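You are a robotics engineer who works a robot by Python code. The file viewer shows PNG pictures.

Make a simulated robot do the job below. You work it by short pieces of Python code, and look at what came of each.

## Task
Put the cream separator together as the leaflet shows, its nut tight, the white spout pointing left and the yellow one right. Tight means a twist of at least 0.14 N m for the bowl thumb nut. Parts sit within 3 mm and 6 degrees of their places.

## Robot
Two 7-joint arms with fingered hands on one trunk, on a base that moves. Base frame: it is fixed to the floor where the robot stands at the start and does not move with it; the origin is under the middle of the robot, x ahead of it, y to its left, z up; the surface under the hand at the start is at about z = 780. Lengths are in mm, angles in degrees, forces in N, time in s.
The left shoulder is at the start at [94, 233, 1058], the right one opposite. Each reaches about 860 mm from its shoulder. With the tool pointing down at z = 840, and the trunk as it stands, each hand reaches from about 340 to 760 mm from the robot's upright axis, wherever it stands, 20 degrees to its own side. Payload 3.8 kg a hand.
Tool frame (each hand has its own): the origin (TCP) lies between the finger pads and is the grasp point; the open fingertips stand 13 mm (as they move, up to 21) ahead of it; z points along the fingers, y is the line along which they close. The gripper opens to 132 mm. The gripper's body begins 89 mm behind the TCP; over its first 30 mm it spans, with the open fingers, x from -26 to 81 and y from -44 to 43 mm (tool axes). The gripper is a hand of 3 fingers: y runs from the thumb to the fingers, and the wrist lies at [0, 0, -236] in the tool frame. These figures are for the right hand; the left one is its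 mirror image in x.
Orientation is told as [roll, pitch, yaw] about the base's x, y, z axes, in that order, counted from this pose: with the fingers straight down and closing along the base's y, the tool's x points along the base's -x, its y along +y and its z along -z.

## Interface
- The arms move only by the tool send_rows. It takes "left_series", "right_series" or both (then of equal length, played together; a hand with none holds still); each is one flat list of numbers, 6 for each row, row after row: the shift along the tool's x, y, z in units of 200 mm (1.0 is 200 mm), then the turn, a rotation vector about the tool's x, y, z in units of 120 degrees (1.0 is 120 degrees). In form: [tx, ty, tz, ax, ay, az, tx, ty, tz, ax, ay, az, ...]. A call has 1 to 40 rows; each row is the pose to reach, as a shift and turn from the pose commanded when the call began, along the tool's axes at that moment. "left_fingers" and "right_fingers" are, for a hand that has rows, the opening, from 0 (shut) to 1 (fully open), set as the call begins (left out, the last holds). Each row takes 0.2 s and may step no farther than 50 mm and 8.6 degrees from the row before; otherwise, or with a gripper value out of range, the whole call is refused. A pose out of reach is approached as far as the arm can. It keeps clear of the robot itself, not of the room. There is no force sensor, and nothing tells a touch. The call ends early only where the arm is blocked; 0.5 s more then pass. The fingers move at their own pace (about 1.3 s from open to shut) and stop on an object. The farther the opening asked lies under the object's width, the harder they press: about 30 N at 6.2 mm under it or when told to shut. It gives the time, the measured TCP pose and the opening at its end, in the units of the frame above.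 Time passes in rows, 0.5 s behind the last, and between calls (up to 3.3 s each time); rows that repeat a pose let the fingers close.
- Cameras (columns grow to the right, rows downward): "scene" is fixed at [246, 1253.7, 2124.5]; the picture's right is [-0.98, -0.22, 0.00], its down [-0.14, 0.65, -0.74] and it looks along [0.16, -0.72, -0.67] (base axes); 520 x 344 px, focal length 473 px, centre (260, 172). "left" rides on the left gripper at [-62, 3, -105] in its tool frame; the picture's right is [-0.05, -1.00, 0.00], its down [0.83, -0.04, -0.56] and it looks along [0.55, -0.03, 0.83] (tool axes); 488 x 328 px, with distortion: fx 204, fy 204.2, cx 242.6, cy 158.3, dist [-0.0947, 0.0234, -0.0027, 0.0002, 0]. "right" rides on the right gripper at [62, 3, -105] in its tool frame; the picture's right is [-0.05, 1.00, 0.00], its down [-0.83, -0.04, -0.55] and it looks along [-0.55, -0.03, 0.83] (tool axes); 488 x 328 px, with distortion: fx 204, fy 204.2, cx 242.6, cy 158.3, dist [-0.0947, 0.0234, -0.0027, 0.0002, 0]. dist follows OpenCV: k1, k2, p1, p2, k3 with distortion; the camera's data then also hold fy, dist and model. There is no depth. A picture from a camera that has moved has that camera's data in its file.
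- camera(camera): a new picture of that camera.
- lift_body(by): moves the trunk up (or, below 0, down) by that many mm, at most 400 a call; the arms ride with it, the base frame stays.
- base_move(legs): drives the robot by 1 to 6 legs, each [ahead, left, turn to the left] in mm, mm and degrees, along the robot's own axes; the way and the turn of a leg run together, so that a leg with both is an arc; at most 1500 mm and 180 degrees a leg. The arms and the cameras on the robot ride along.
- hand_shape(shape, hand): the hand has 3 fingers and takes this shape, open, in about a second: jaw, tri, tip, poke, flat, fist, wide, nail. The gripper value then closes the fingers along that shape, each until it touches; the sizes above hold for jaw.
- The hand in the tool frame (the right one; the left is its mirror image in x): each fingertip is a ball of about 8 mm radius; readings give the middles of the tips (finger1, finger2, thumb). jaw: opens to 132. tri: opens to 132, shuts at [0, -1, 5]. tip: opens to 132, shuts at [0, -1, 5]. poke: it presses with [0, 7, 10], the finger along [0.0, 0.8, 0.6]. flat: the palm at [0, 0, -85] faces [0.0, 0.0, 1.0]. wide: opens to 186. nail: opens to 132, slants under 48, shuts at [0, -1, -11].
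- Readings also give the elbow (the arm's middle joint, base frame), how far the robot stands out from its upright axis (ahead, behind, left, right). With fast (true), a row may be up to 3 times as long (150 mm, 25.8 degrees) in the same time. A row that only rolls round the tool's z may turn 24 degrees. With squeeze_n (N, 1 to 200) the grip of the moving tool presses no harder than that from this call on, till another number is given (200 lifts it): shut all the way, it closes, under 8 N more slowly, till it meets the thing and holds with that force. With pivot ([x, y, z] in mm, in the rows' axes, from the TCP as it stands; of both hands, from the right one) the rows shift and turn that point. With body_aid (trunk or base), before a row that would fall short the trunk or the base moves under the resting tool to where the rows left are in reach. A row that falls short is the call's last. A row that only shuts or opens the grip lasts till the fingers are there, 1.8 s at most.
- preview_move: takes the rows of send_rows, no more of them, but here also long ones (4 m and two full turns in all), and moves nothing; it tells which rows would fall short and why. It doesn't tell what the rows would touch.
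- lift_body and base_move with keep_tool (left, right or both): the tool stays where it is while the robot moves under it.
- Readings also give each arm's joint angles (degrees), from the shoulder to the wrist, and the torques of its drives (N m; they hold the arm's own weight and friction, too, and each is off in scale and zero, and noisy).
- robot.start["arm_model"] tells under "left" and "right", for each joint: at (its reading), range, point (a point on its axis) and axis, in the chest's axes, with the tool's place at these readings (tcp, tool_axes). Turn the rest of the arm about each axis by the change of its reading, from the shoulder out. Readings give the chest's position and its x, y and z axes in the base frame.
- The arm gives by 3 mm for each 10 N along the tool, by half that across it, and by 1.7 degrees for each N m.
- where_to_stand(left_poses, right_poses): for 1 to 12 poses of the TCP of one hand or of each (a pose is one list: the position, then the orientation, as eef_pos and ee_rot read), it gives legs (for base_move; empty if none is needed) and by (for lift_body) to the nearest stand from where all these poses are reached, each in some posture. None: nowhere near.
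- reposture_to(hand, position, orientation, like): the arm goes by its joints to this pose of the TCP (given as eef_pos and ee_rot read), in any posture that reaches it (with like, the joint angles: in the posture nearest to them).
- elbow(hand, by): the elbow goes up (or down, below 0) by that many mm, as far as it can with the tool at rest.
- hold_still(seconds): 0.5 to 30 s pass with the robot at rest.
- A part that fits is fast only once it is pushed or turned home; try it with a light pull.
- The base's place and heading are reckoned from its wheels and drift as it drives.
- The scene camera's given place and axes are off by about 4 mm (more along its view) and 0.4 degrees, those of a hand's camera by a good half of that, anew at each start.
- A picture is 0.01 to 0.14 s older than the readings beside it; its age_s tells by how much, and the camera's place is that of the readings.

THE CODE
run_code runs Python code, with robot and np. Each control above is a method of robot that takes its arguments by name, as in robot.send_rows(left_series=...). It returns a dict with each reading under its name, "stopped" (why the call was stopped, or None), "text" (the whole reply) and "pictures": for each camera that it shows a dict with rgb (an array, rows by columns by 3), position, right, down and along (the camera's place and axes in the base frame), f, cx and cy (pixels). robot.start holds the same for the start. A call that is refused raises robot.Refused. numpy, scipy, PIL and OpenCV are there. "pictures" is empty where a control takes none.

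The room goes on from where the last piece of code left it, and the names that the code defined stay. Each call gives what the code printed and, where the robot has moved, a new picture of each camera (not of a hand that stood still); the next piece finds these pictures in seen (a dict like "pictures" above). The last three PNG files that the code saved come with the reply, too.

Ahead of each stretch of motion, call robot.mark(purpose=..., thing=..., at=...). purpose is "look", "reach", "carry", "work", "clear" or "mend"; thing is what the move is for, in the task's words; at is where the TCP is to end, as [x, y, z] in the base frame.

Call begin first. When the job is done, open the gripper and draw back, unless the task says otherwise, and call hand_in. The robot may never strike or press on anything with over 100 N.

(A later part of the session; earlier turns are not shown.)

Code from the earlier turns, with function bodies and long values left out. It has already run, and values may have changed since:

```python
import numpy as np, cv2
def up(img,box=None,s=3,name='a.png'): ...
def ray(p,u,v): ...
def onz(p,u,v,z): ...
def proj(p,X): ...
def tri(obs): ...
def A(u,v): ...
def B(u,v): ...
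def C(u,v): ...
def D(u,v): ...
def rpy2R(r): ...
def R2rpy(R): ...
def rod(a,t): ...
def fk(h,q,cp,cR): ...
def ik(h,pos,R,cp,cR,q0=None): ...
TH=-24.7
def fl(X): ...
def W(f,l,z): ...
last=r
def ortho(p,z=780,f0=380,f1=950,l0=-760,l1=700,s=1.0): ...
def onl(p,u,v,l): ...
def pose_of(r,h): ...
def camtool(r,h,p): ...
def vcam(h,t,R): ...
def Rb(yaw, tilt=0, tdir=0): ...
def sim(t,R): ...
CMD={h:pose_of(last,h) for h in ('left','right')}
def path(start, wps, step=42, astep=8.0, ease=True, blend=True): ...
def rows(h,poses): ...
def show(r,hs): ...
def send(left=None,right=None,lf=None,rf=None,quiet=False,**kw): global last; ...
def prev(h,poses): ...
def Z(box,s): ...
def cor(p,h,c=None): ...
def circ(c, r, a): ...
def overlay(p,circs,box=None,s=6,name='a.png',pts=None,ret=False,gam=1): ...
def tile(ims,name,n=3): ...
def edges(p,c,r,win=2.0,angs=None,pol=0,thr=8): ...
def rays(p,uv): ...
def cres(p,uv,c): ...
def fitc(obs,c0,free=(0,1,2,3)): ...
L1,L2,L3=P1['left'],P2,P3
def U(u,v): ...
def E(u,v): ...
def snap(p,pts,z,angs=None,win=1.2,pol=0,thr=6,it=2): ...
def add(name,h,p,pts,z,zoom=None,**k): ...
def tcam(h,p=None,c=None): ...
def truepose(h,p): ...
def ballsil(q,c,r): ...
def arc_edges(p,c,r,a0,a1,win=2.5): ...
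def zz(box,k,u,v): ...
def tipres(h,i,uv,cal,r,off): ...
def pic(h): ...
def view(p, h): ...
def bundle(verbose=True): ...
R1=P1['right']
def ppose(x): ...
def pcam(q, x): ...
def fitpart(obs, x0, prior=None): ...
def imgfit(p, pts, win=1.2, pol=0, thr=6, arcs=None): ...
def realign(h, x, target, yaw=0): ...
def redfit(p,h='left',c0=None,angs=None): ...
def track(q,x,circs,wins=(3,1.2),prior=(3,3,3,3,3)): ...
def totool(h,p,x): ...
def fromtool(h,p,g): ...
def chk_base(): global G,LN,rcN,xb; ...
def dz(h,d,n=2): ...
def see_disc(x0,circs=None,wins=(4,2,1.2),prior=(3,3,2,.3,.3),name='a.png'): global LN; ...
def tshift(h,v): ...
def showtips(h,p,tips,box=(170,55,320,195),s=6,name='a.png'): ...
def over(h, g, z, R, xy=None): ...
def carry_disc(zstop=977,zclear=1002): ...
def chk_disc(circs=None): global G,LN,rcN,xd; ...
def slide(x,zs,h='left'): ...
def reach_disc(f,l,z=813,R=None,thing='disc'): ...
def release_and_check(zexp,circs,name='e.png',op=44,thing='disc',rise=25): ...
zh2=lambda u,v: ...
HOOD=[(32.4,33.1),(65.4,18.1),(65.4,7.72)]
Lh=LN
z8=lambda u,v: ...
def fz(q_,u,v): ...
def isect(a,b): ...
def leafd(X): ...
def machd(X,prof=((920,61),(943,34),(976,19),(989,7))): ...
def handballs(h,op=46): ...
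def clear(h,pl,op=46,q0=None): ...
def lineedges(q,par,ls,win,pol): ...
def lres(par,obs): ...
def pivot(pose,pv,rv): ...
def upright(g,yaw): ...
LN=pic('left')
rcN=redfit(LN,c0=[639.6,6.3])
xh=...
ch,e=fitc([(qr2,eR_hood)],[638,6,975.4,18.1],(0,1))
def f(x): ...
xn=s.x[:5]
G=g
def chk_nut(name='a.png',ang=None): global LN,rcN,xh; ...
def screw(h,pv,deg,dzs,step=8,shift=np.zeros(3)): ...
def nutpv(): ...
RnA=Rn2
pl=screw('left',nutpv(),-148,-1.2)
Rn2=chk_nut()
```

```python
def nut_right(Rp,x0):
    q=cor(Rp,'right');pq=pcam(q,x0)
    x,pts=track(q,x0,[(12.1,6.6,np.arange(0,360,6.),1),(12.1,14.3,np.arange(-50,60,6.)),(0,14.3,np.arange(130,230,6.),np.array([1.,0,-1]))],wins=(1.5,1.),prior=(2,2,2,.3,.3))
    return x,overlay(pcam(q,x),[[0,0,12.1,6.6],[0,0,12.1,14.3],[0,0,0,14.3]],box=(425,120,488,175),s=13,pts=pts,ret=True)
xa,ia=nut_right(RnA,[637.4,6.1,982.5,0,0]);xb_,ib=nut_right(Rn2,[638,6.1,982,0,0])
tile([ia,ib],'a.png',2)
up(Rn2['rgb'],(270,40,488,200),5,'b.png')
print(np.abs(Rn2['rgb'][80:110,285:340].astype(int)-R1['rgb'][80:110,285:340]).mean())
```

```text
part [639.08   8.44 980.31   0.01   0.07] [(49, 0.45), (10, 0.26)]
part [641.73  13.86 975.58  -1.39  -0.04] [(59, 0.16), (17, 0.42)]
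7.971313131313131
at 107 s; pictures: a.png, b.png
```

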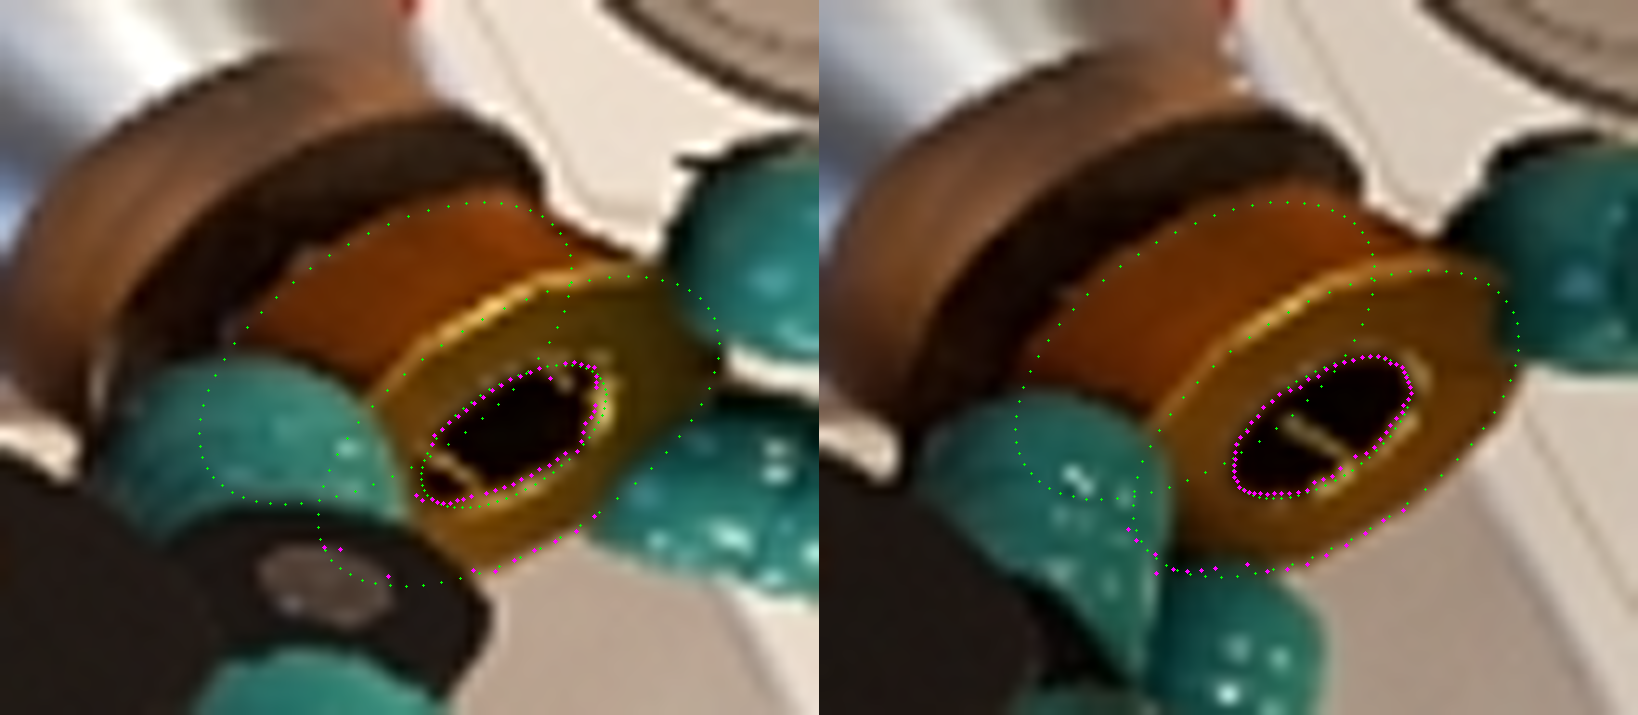

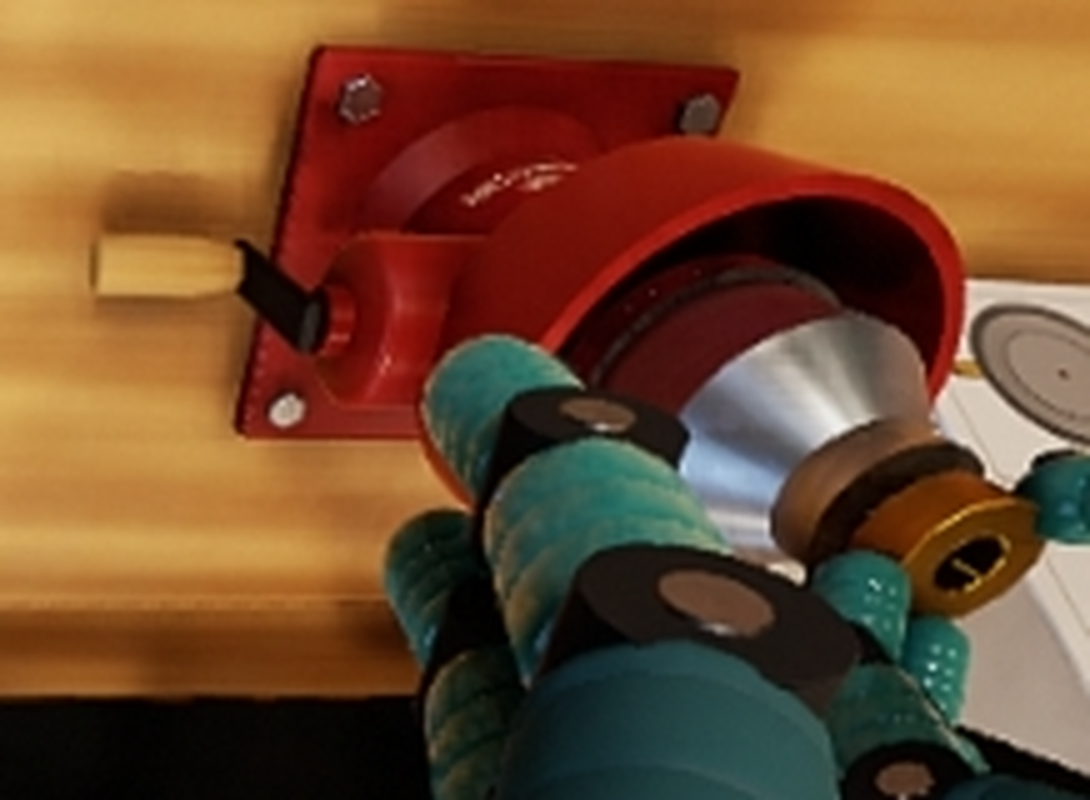

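```python
print(fl(nutpv()),fl(CMD['left'][0]),R2rpy(CMD['left'][1]))
SA=np.array([639.4,6.4]);HT=975.4
def nutpose(yaw,h):  # upright hand, tips h above the hood top
    R=Rb(yaw);return (W(*SA,HT+h+4.6)-R@np.array([0,1.3,0]),R)
def roll(y0,y1,h0,h1,step=22):
    n=int(np.ceil(abs(y1-y0)/step+.6));w=np.ones(n);w[0]=w[-1]=.7;s=np.cumsum(w)/w.sum()
    return [nutpose(y0+(y1-y0)*a,h0+(h1-h0)*a) for a in s]
p,R=CMD['left']
pl=[(p+[0,0,.7],R),(p+[0,0,1.5],R)]+path((p+[0,0,1.5],R),[nutpose(-120,13)],ease=False,astep=7)+roll(-120,181,13,12.5)
print(len(pl),prev('left',pl))
```

```text
[639.16   6.53 985.28] [638.51   8.58 994.66] [   3.75    8.65 -156.33]
20 every row is in reach
left fingertips at the last pose, as now bent (base frame): [[565.0, -273.0, 988.0], [588.0, -280.0, 988.0], [591.0, -243.0, 989.0]]
at 107 s; pictures: scene
```

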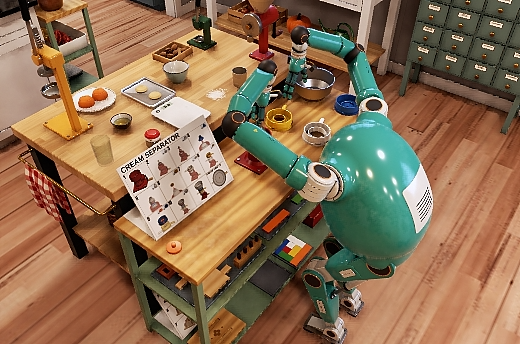

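```python
robot.mark(purpose='work',thing='bowl thumb nut',at=[float(x) for x in pl[-1][0]])
r=send(left=pl,lf=42/132)
def see_nut(hn,name='a.png'):
    global LN,rcN,xh,xn,G,RN
    LN=pic('left');rcN=redfit(LN,c0=[639.6,6.3]);q=cor(LN,'left')
    yaw=R2rpy(truepose('left',LN)[1])[2]-TH
    xh,pts=track(q,[rcN[0]-.5,rcN[1],910+rcN[2]-920,0,0],[(*HOOD[0],yaw+np.arange(-80,80,5.)),(*HOOD[1],yaw+np.arange(-40,40,5.))],wins=(2,1.2),prior=(1,1,.5,.2,.2))
    xn,p2=track(q,[xh[0],xh[1],xh[2]+65.4+hn,0,0],[(12.1,6.55,np.arange(0,360,6.),1),(12.1,14.3,yaw+np.r_[np.arange(-40,40,5.),np.arange(150,215,5.)])],wins=(2,1.2),prior=(.5,.5,2,.2,.2))
    G=totool('left',LN,xn);print('nut rel hood top',xn[:3]-xh[:3]-[0,0,65.4],'in tool',G[0])
    a=overlay(pcam(q,xn),[[0,0,12.1,6.5],[0,0,12.1,14.3],[0,0,0,14.3]],box=(195,80,295,185),s=7,pts=np.vstack([pts,p2]),ret=True)
    RN=pic('right');b=overlay(cor(RN,'right'),[[*ch[:3],18.1]],box=(410,105,488,190),s=9,ret=True)
    tile([a,b],name,2)
see_nut(5.5)
```

```text
left fl [639.56   7.54 992.  ] rpy [ -0.1   0.2 156.3] w 41.7 err(fl) [ 0.19 -0.16 -0.5 ] rot [ 0.01 -0.22  0.  ]
  q [158.0, 38.2, -109.0, 83.1, -46.8, 78.6, 152.3] tau [14.27, 5.78, 5.09, -3.89, 0.16, 0.01, -0.04]
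  tips [[-11.8, 29.2, 4.9], [12.6, 28.8, 5.5], [-0.1, -30.5, 4.2]]
stopped None t 112.5 base [132.9, -51.7, -21.4] chest [178.6, -72.8, 1047.8]
red [639.41   7.32 920.2 ] 0.10613162120594298 69
part [638.83   6.85 910.22   0.15  -0.05] [(28, 0.13), (15, 0.1)]
part [638.19   7.26 983.1   -0.05   0.02] [(51, 0.23), (29, 0.23)]
nut rel hood top [-0.64  0.41  7.48] in tool [-1.61  1.37  8.88]
at 113 s; pictures: scene, left, a.png
```

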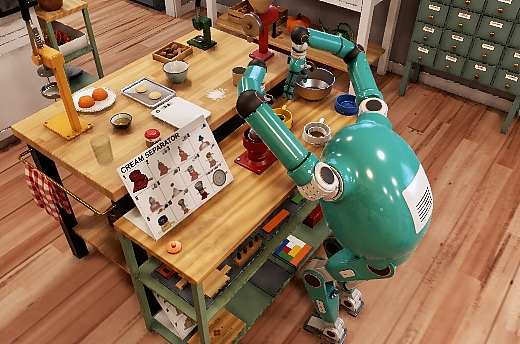

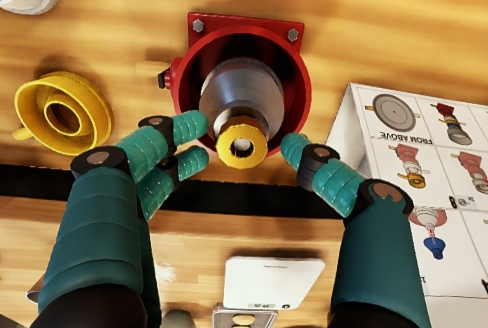

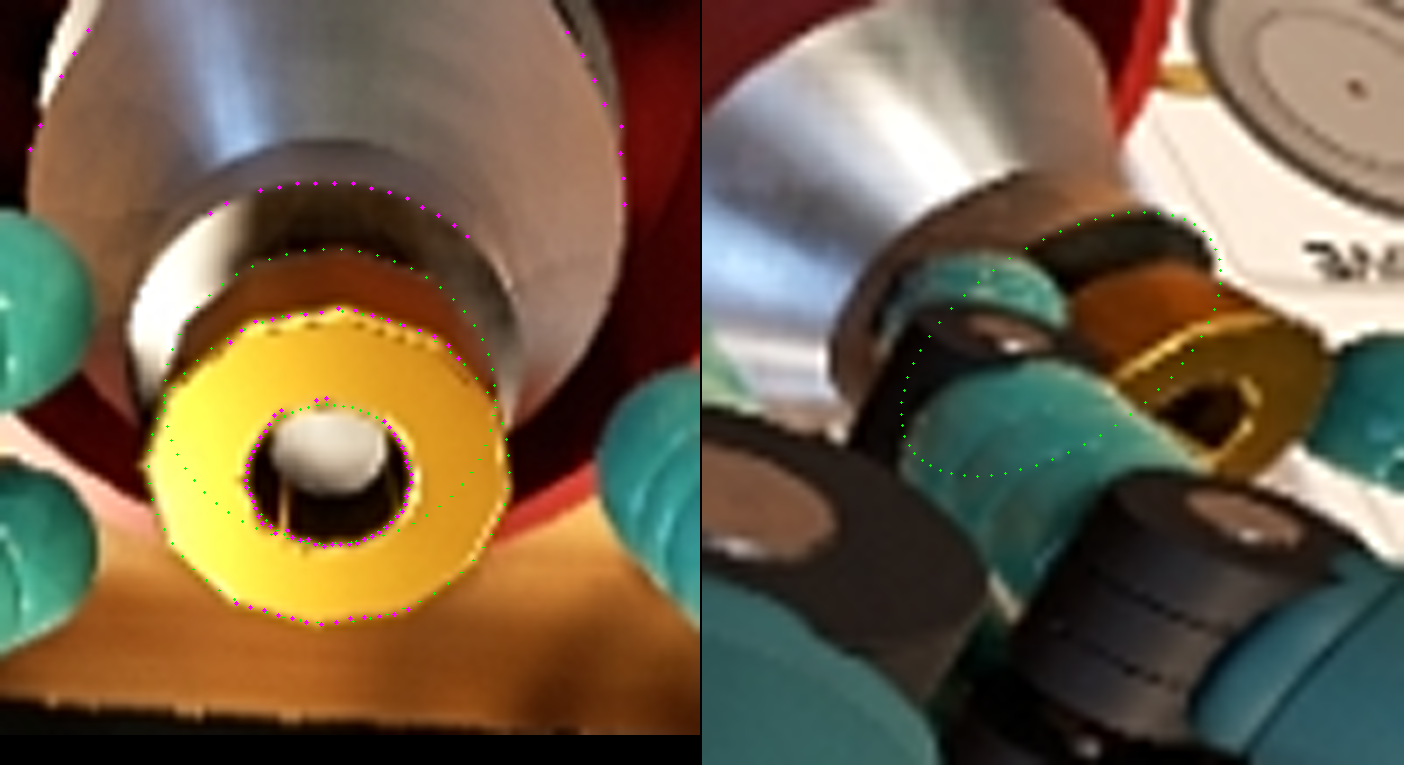

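```python
SA=np.array([638.9,6.4])
def stroke(h0,h1,y0=181,y1=-146,sq=11,step=18):
    t=nutpose(y0,h0)
    send(left=[t,t,t],lf=0,squeeze_n=sq,quiet=True);print('grip',last['left_gripper_width'],last['left_fingertips'],last['left_joint torques'])
    return send(left=roll(y0,y1,h0,h1,step))
r=stroke(12.8,11.0)
see_nut(4.5)
```

```text
grip 22.5 [[-11.9, 19.1, 5.1], [12.5, 20.1, 5.4], [0.0, -19.3, 4.1]] [14.73, 6.45, 5.14, -3.89, 0.1, -0.13, -0.01]
left fl [637.05   7.27 991.9 ] rpy [   0.    -0.1 -170.6] w 23.3 err(fl) [-1.12 -0.21  0.9 ] rot [-0.02  0.1   0.1 ]
  q [130.5, 37.0, -66.1, 83.4, -76.5, 104.1, -160.6] tau [15.86, 6.23, 6.86, -1.1, -0.07, -0.12, -0.08]
  tips [[-12.2, 18.2, 4.9], [12.5, 20.1, 5.4], [0.0, -19.3, 4.1]]
stopped None t 118.3 base [132.9, -51.7, -21.4] chest [178.2, -72.5, 1049.6]
red [639.61   7.38 919.45] 0.09256426416933225 70
part [639.2    6.85 909.52   0.37  -0.01] [(26, 0.16), (16, 0.1)]
part [639.11   6.36 980.81  -0.08  -0.04] [(46, 0.18), (29, 0.17)]
nut rel hood top [-0.09 -0.49  5.89] in tool [0.01 1.7  9.57]
at 118 s; pictures: scene, left, a.png
```

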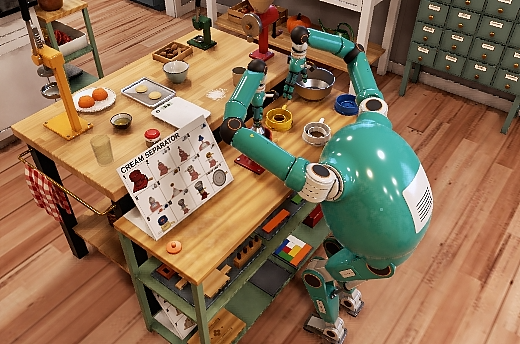

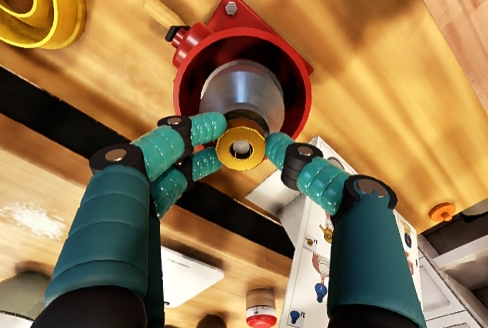

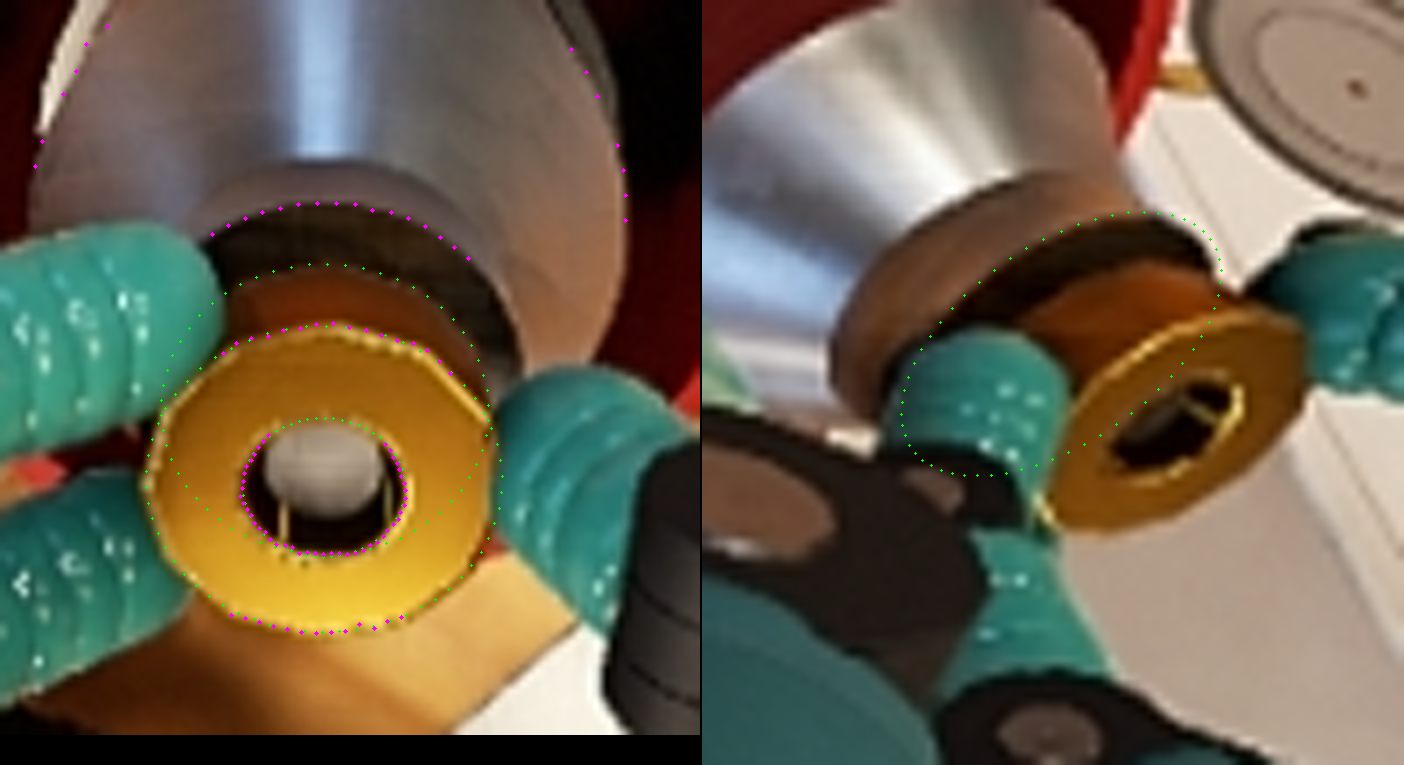

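```python
def rewind(h0,h1,y0=-146,y1=181):
    t=nutpose(y0,h0);return send(left=[t,t]+roll(y0,y1,h0,h1),lf=42/132,quiet=True)
r=rewind(11.0,11.3);print(r['stopped'],r['left_joint angles'])
see_nut(4.5,'b.png')
r=stroke(11.3,9.6)
see_nut(2.8)
```

```text
None [157.3, 38.5, -107.8, 83.1, -47.4, 79.1, 152.9]
red [638.28   6.98 919.11] 0.1161846322132257 67
part [637.66   6.4  909.23   0.1   -0.06] [(27, 0.11), (15, 0.08)]
part [636.88   6.7  980.58  -0.04   0.01] [(51, 0.2), (29, 0.25)]
nut rel hood top [-0.78  0.29  5.94] in tool [-0.85  0.52  9.91]
grip 22.8 [[-12.5, 18.8, 4.7], [11.8, 18.7, 5.0], [-0.1, -20.9, 3.4]] [14.76, 6.46, 5.32, -3.66, 0.23, -0.03, 0.01]
left fl [638.07   7.19 991.3 ] rpy [   0.2   -0.1 -170.7] w 21.5 err(fl) [-0.1  -0.29  1.7 ] rot [-0.21  0.07  0.  ]
  q [130.7, 37.2, -66.5, 83.5, -76.2, 103.7, -160.7] tau [17.61, 5.89, 7.05, -1.26, 0.3, 0.05, 0.02]
  tips [[-12.5, 18.8, 4.7], [11.3, 18.2, 4.6], [0.8, -20.1, 3.8]]
stopped None t 129.5 base [132.9, -51.7, -21.4] chest [178.3, -72.4, 1050.2]
red [638.89   8.02 919.81] 0.12313063332531278 69
part [638.2    7.43 909.92   0.12   0.13] [(26, 0.11), (16, 0.12)]
part [638.21   7.39 979.17  -0.98  -0.04] [(58, 0.22), (28, 0.2)]
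nut rel hood top [ 0.01 -0.04  3.85] in tool [-0.27  1.36 10.41]
at 130 s; pictures: scene, b.png, a.png
```

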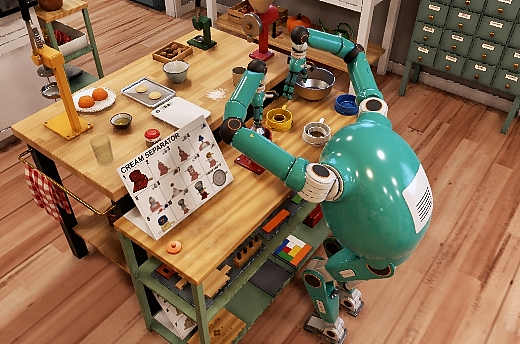

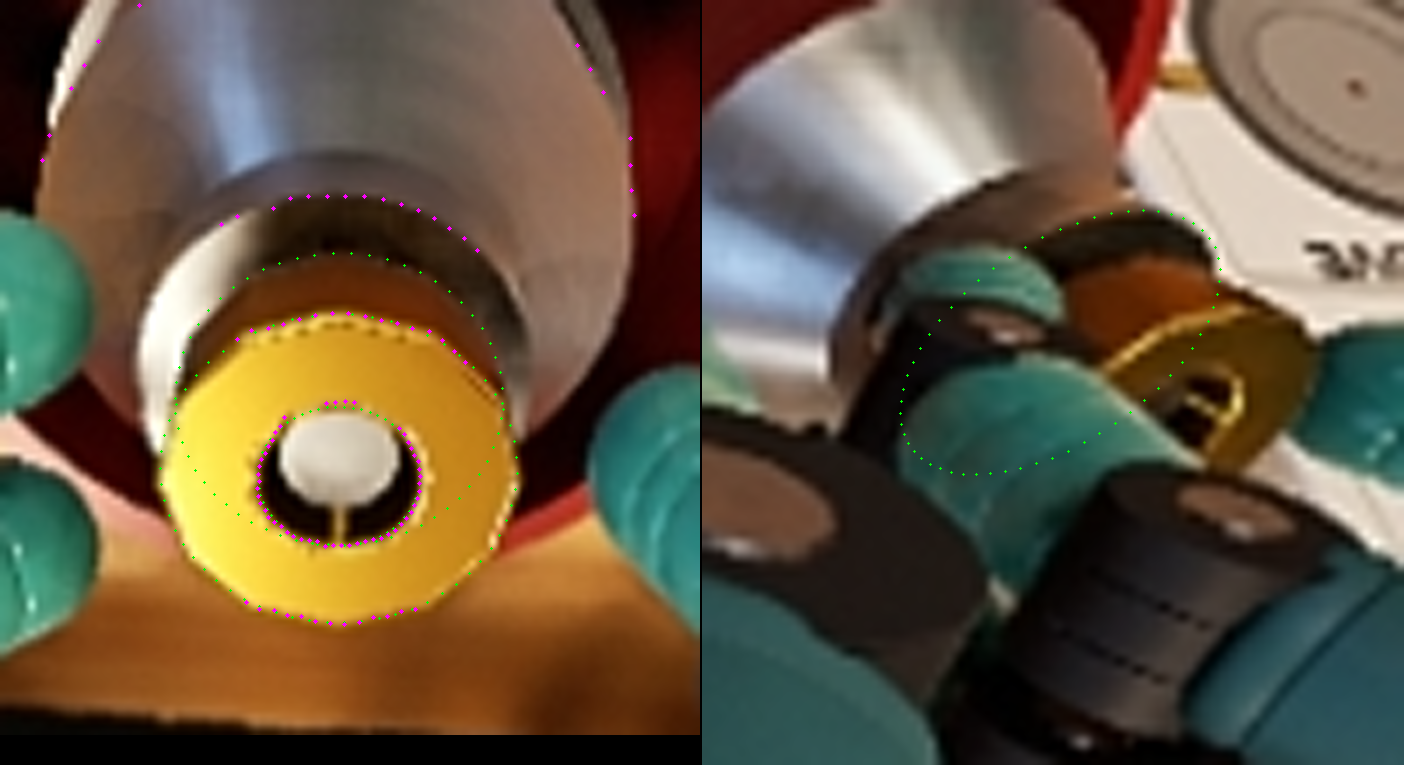

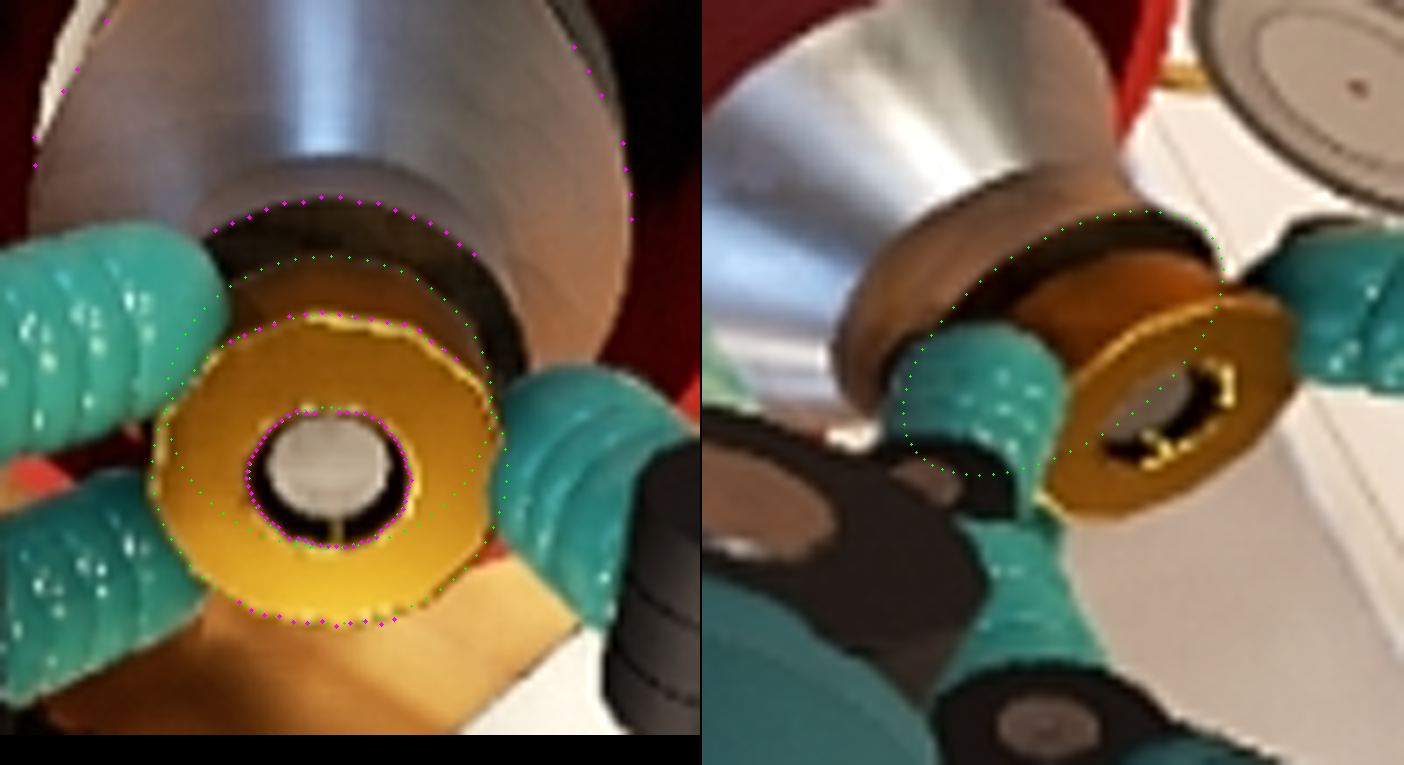

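```python
r=rewind(9.6,10.0);print(r['stopped'],r['left_joint angles'])
see_nut(3,'b.png')
r=stroke(10.0,8.4)
see_nut(1.4)
```

```text
None [156.2, 38.6, -106.5, 83.4, -48.7, 79.6, 153.9]
red [640.07   6.31 920.94] 0.13911727608519542 72
part [639.42   5.85 910.85   0.14  -0.09] [(27, 0.15), (16, 0.13)]
part [638.64   6.1  980.66  -0.08   0.02] [(59, 0.22), (29, 0.15)]
nut rel hood top [-0.78  0.25  4.41] in tool [-0.2   0.55 10.82]
grip 19.3 [[-10.8, 17.6, 5.1], [12.2, 18.7, 6.4], [0.2, -19.5, 4.5]] [14.97, 5.55, 5.31, -3.77, 0.23, -0.07, 0.02]
left fl [638.77   6.41 989.7 ] rpy [   0.1   -0.2 -170.7] w 21.1 err(fl) [ 0.59 -1.07  1.3 ] rot [-0.13  0.18  0.  ]
  q [130.5, 36.8, -65.9, 83.1, -76.7, 104.2, -160.8] tau [15.99, 6.13, 6.92, -1.09, -0.07, -0.32, -0.08]
  tips [[-10.8, 17.6, 5.1], [12.1, 18.9, 4.5], [0.6, -19.5, 3.7]]
stopped None t 140.5 base [132.9, -51.7, -21.4] chest [178.7, -73.3, 1047.9]
red [639.48   6.8  920.42] 0.11875747187240221 72
part [638.96   6.1  910.35   0.71  -0.36] [(26, 0.15), (16, 0.1)]
part [639.52   4.99 978.43  -0.04  -0.02] [(60, 0.25), (29, 0.25)]
nut rel hood top [ 0.56 -1.1   2.67] in tool [-0.05  1.45 10.82]
at 141 s; pictures: scene, b.png, a.png
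```

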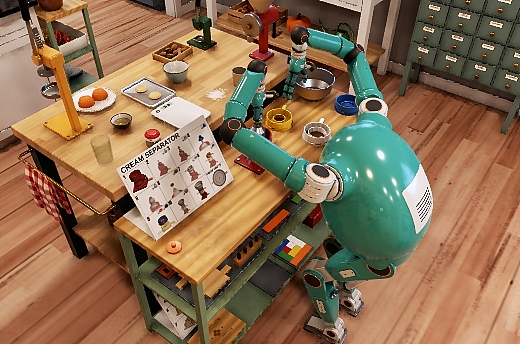

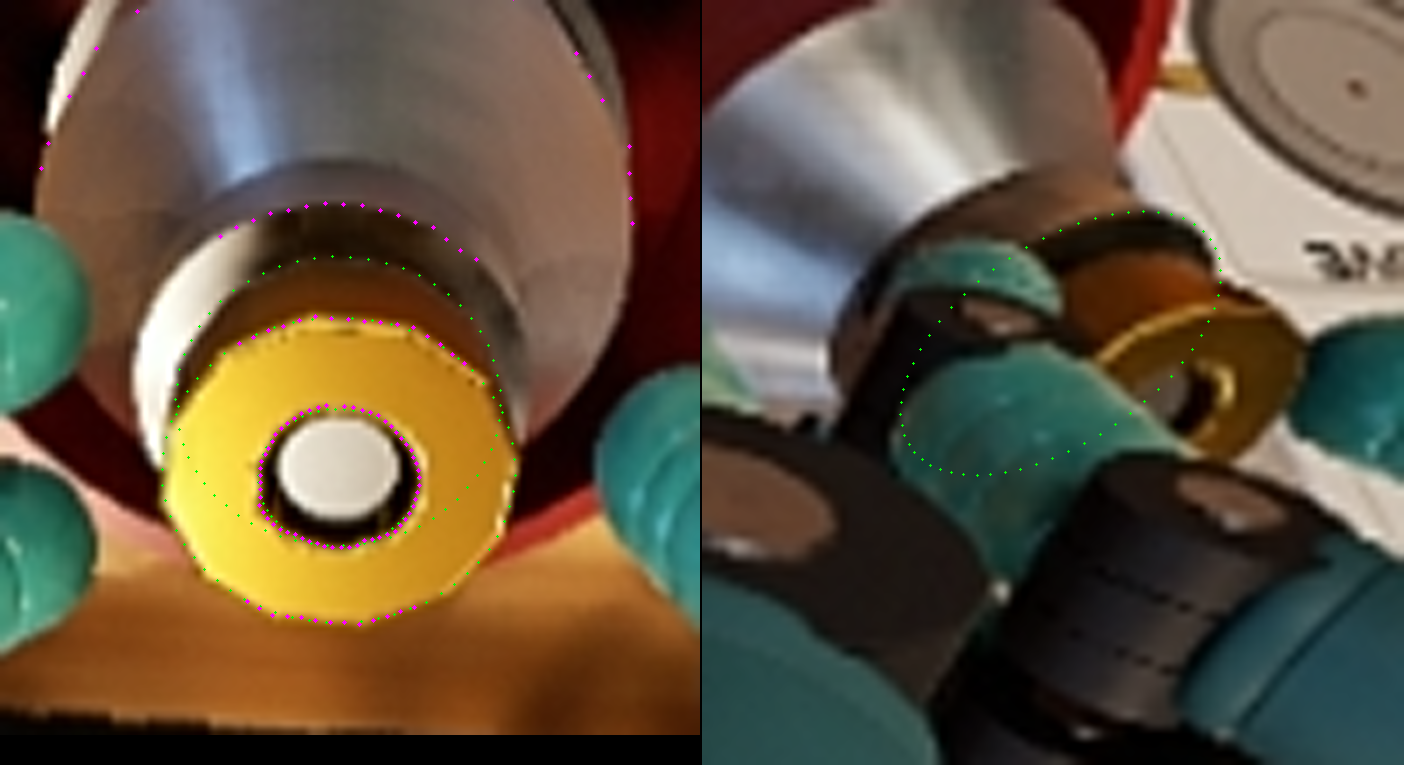

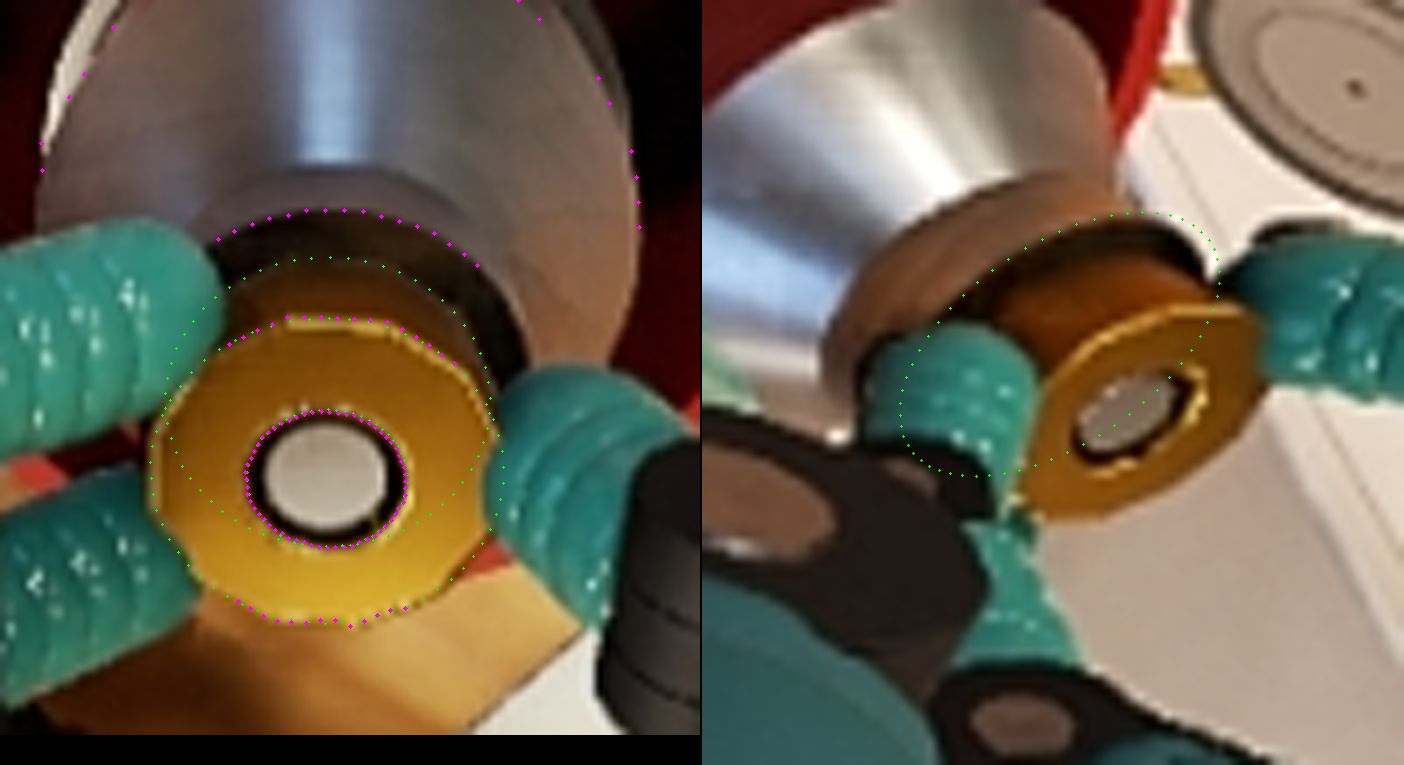

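```python
r=rewind(8.4,8.8);print(r['stopped'],r['left_joint angles'])
see_nut(1.5,'b.png')
SA=np.array([638.7,6.7])
r=stroke(8.8,8.0,181,1)
see_nut(.8)
```

```text
None [156.2, 38.5, -106.5, 83.4, -48.9, 79.6, 153.8]
red [638.68   6.77 921.98] 0.1053874576642067 67
part [637.87   6.43 912.21   0.1    0.04] [(27, 0.12), (15, 0.09)]
part [637.59   6.68 979.67  -0.04   0.02] [(60, 0.22), (29, 0.2)]
nut rel hood top [-0.28  0.25  2.06] in tool [-0.46  0.61 10.96]
grip 19.1 [[-11.5, 17.7, 5.4], [11.4, 19.4, 6.8], [-0.8, -20.0, 4.1]] [14.62, 6.4, 5.26, -3.37, 0.17, -0.08, 0.0]
left fl [637.53   4.3  988.4 ] rpy [  0.1   0.  -23.5] w 20.0 err(fl) [-1.19 -1.1   0.4 ] rot [ 0.09 -0.04  0.2 ]
  q [139.3, 39.1, -80.3, 83.3, -67.4, 94.6, -16.3] tau [16.13, 6.7, 6.69, -2.25, -0.11, -0.23, -0.06]
  tips [[-11.7, 18.1, 4.5], [12.3, 18.7, 5.1], [0.4, -19.0, 3.7]]
stopped None t 149.7 base [132.9, -51.7, -21.4] chest [179.1, -72.5, 1048.5]
red [637.33   7.21 920.9 ] 0.11133224191725448 67
part [638.22   6.77 911.    -0.03  -0.14] [(29, 0.12), (16, 0.11)]
part [638.74   7.13 978.15   0.04   0.03] [(60, 0.15), (29, 0.39)]
nut rel hood top [0.52 0.37 1.74] in tool [-2.06  1.64 10.34]
at 150 s; pictures: scene, left, b.png, a.png
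```

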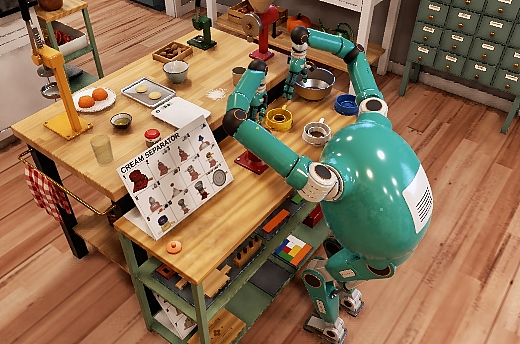

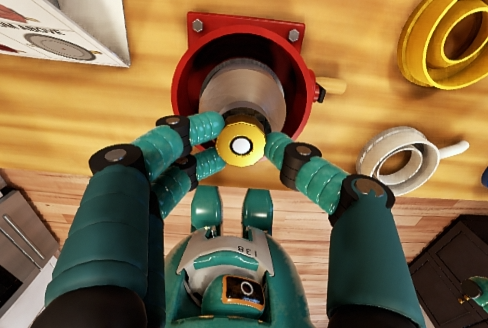

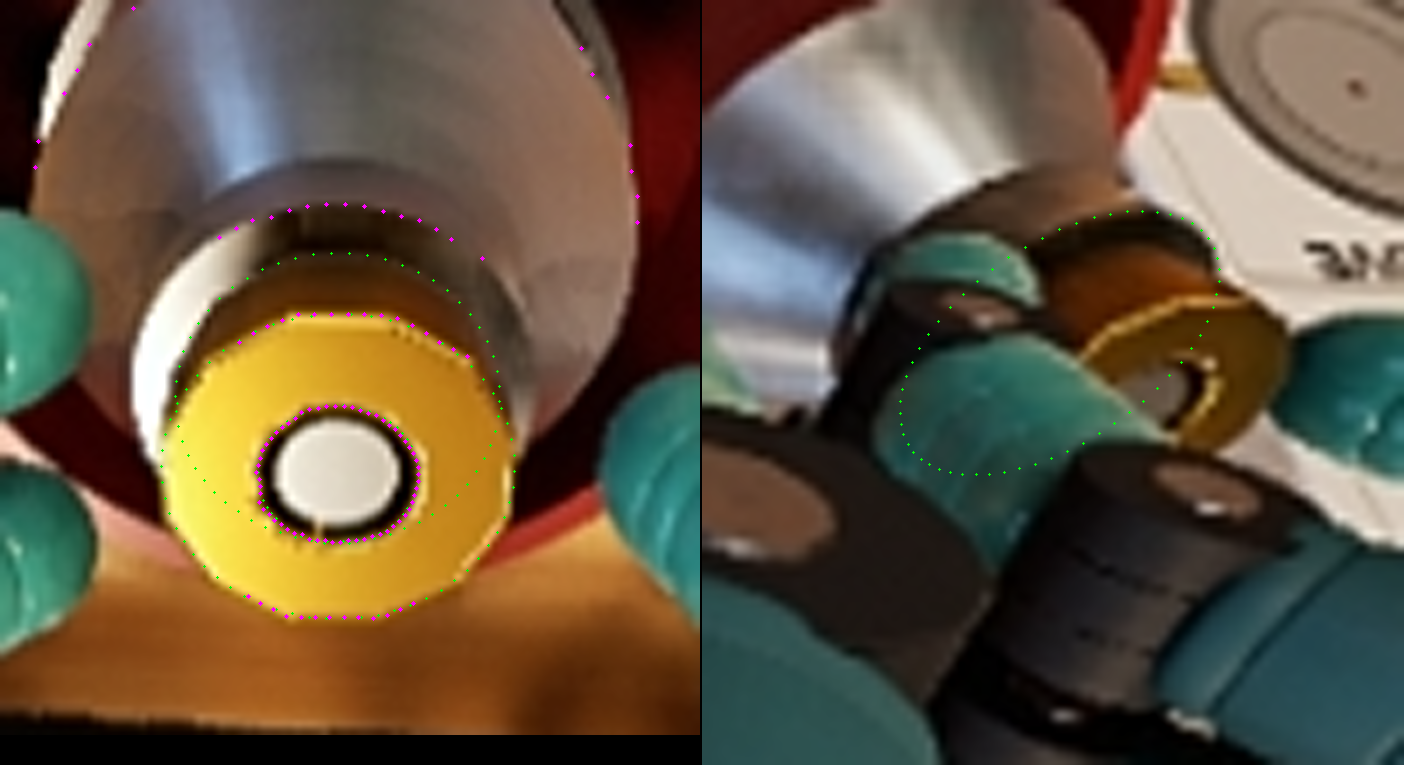

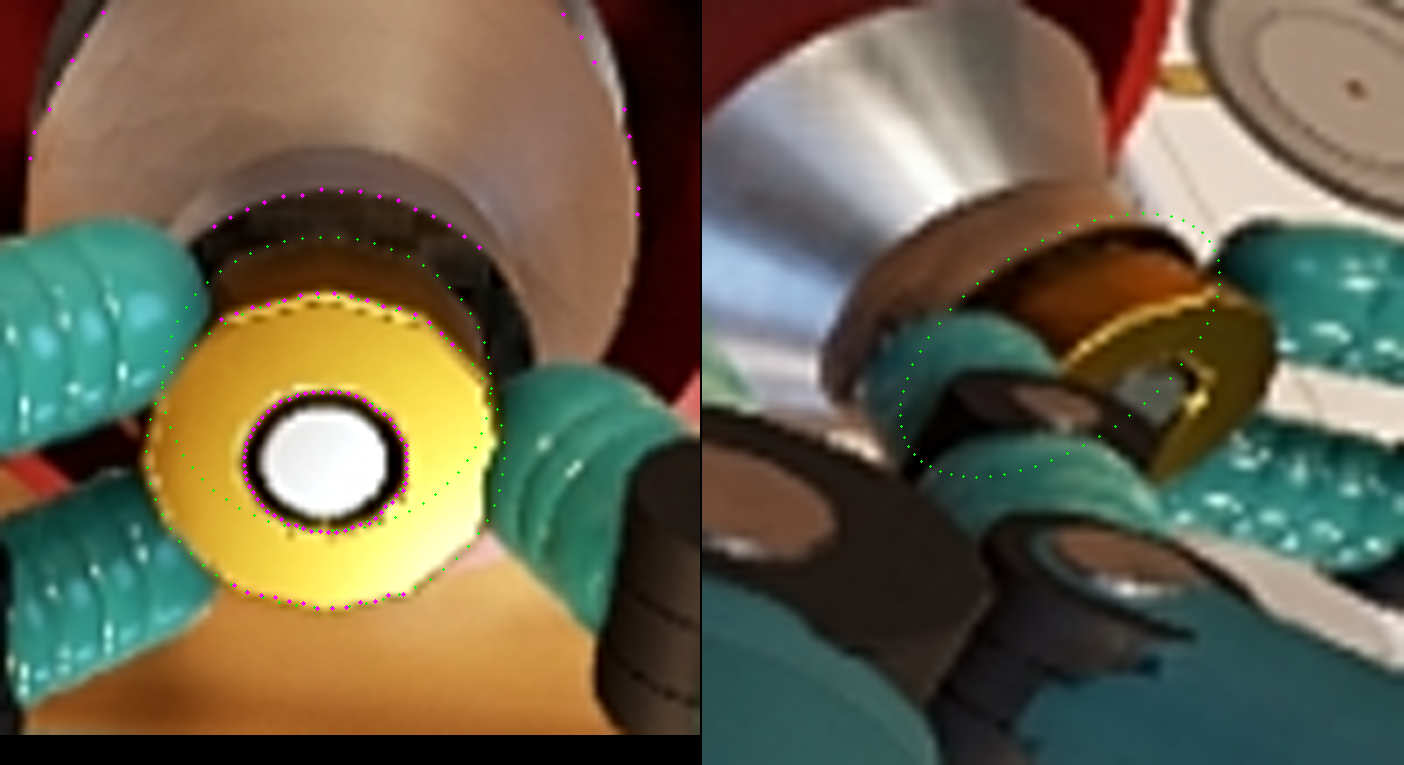

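```python
pv=CMD['left'][0]+CMD['left'][1]@G[0];print(fl(pv))
r=send(left=screw('left',pv,-72,-.3,step=12,shift=W(-1.0,-.3,0)))
see_nut(.6)
```

```text
[640.75   7.08 977.66]
left fl [636.65   8.62 988.6 ] rpy [ -0.1  -0.2 -95.6] w 19.1 err(fl) [-0.88  0.43  0.9 ] rot [-0.19  0.12  0.1 ]
  q [134.7, 39.0, -72.8, 84.1, -72.0, 99.4, -86.8] tau [15.93, 5.37, 7.11, -1.99, -0.07, -0.57, -0.27]
  tips [[-11.8, 20.8, 5.0], [11.4, 14.7, 5.0], [0.2, -19.8, 3.7]]
stopped None t 151.3 base [132.9, -51.8, -21.4] chest [178.5, -72.9, 1047.5]
red [637.96   6.88 919.21] 0.11347090212335709 79
part [637.91   5.81 909.24   0.31  -0.  ] [(26, 0.1), (16, 0.08)]
part [638.57   7.94 973.83   0.03  -4.94] [(60, 0.21), (27, 0.42)]
nut rel hood top [ 0.66  2.13 -0.81] in tool [-2.11  1.4  13.11]
at 151 s; pictures: scene, left, a.png
```

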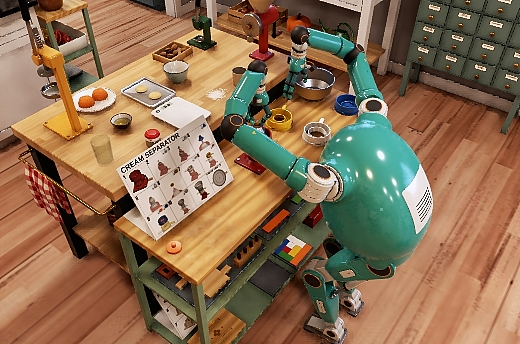

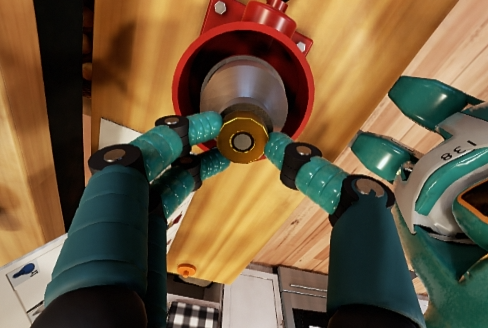

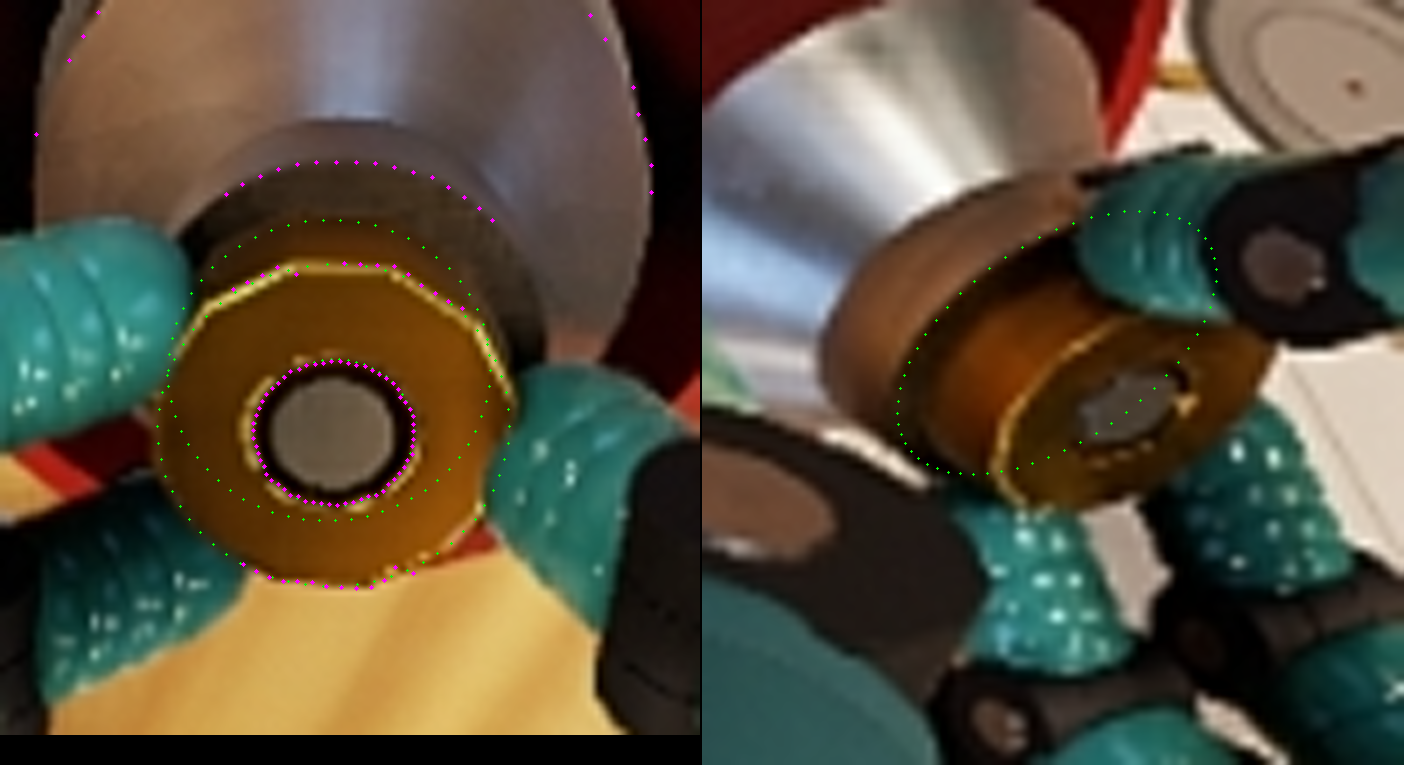

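```python
LtA=LN;RtA=RN
pv=W(638.6,6.4,980)
p,R=CMD['left']
r=send(left=[(p,R)]+screw('left',pv,-7,0,step=2.5),lf=0,squeeze_n=16)
see_nut(.3)
```

```text
left fl [636.74   8.66 988.4 ] rpy [  -0.1   -0.3 -102.3] w 19.6 err(fl) [-1.02  0.35  0.7 ] rot [-0.27  0.16  0.4 ]
  q [134.2, 38.9, -72.0, 84.1, -72.5, 99.8, -93.2] tau [16.21, 4.74, 7.29, -1.59, -0.16, -0.55, -0.33]
  tips [[-11.8, 20.8, 5.0], [12.1, 16.0, 4.1], [0.0, -19.4, 4.2]]
stopped None t 152.3 base [132.9, -51.7, -21.4] chest [178.5, -72.7, 1047.5]
red [639.04   6.91 920.57] 0.11125325446167185 79
part [638.51   6.07 910.51   0.13   0.02] [(23, 0.1), (16, 0.11)]
part [639.25   8.05 975.06   0.04  -5.2 ] [(60, 0.21), (28, 0.27)]
nut rel hood top [ 0.74  1.98 -0.85] in tool [-1.79  1.32 13.06]
at 152 s; pictures: scene, left, a.png
```

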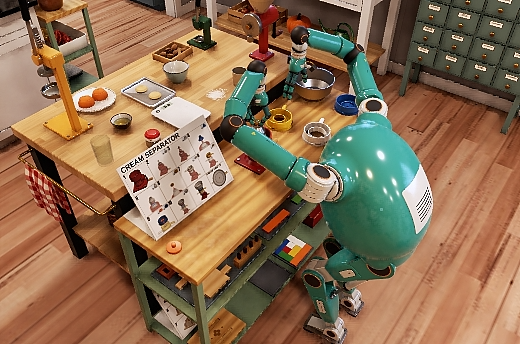

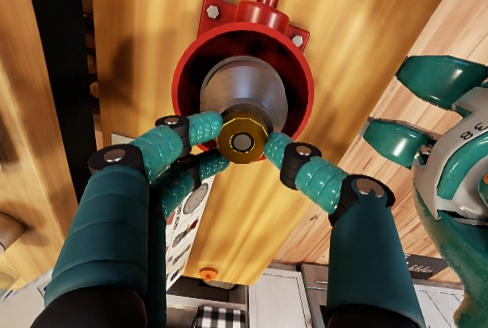

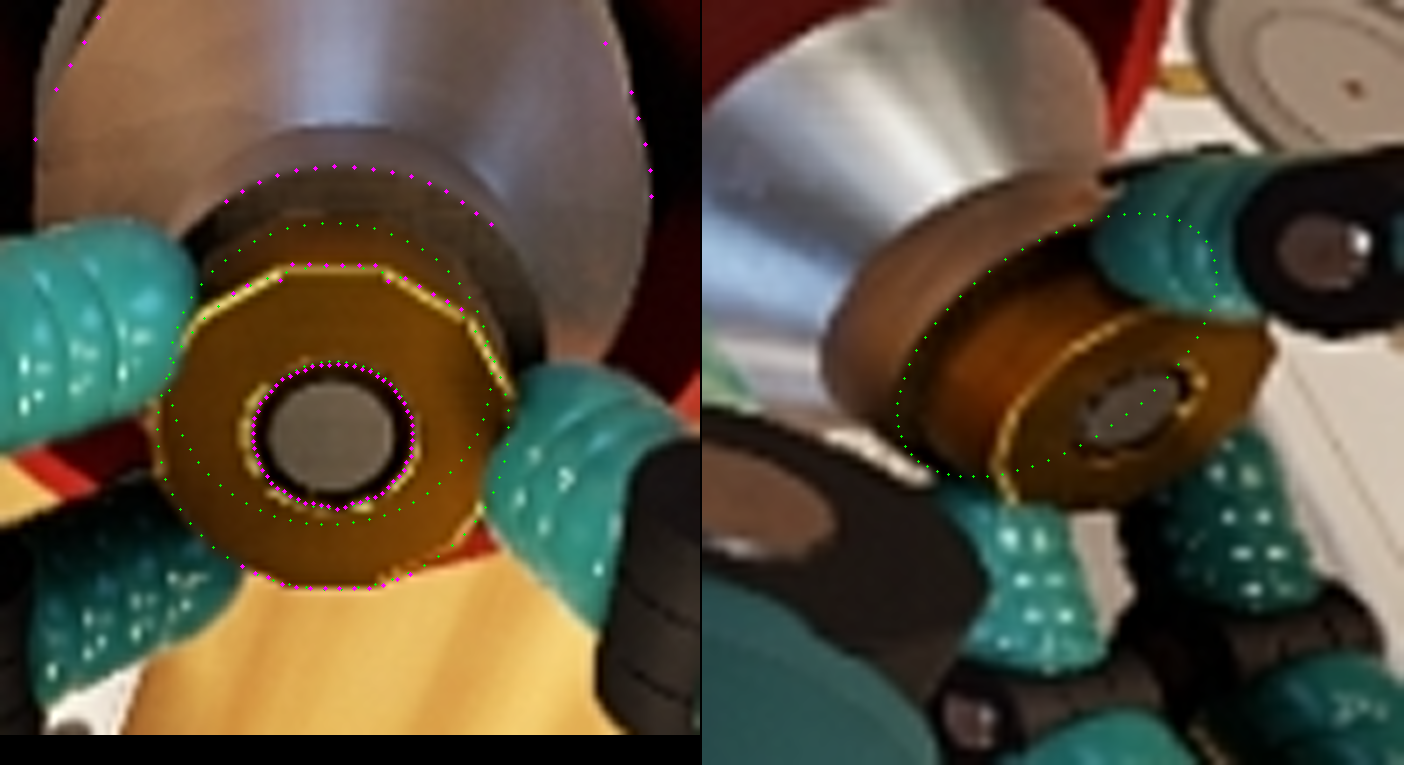

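```python
up(R1['rgb'],(110,0,260,180),6,'a.png')
up(Lh['rgb'],(135,225,325,328),7,'b.png')
up(L1['rgb'],(400,70,488,170),9,'c.png')
```

```text
at 152 s; pictures: a.png, b.png, c.png
```

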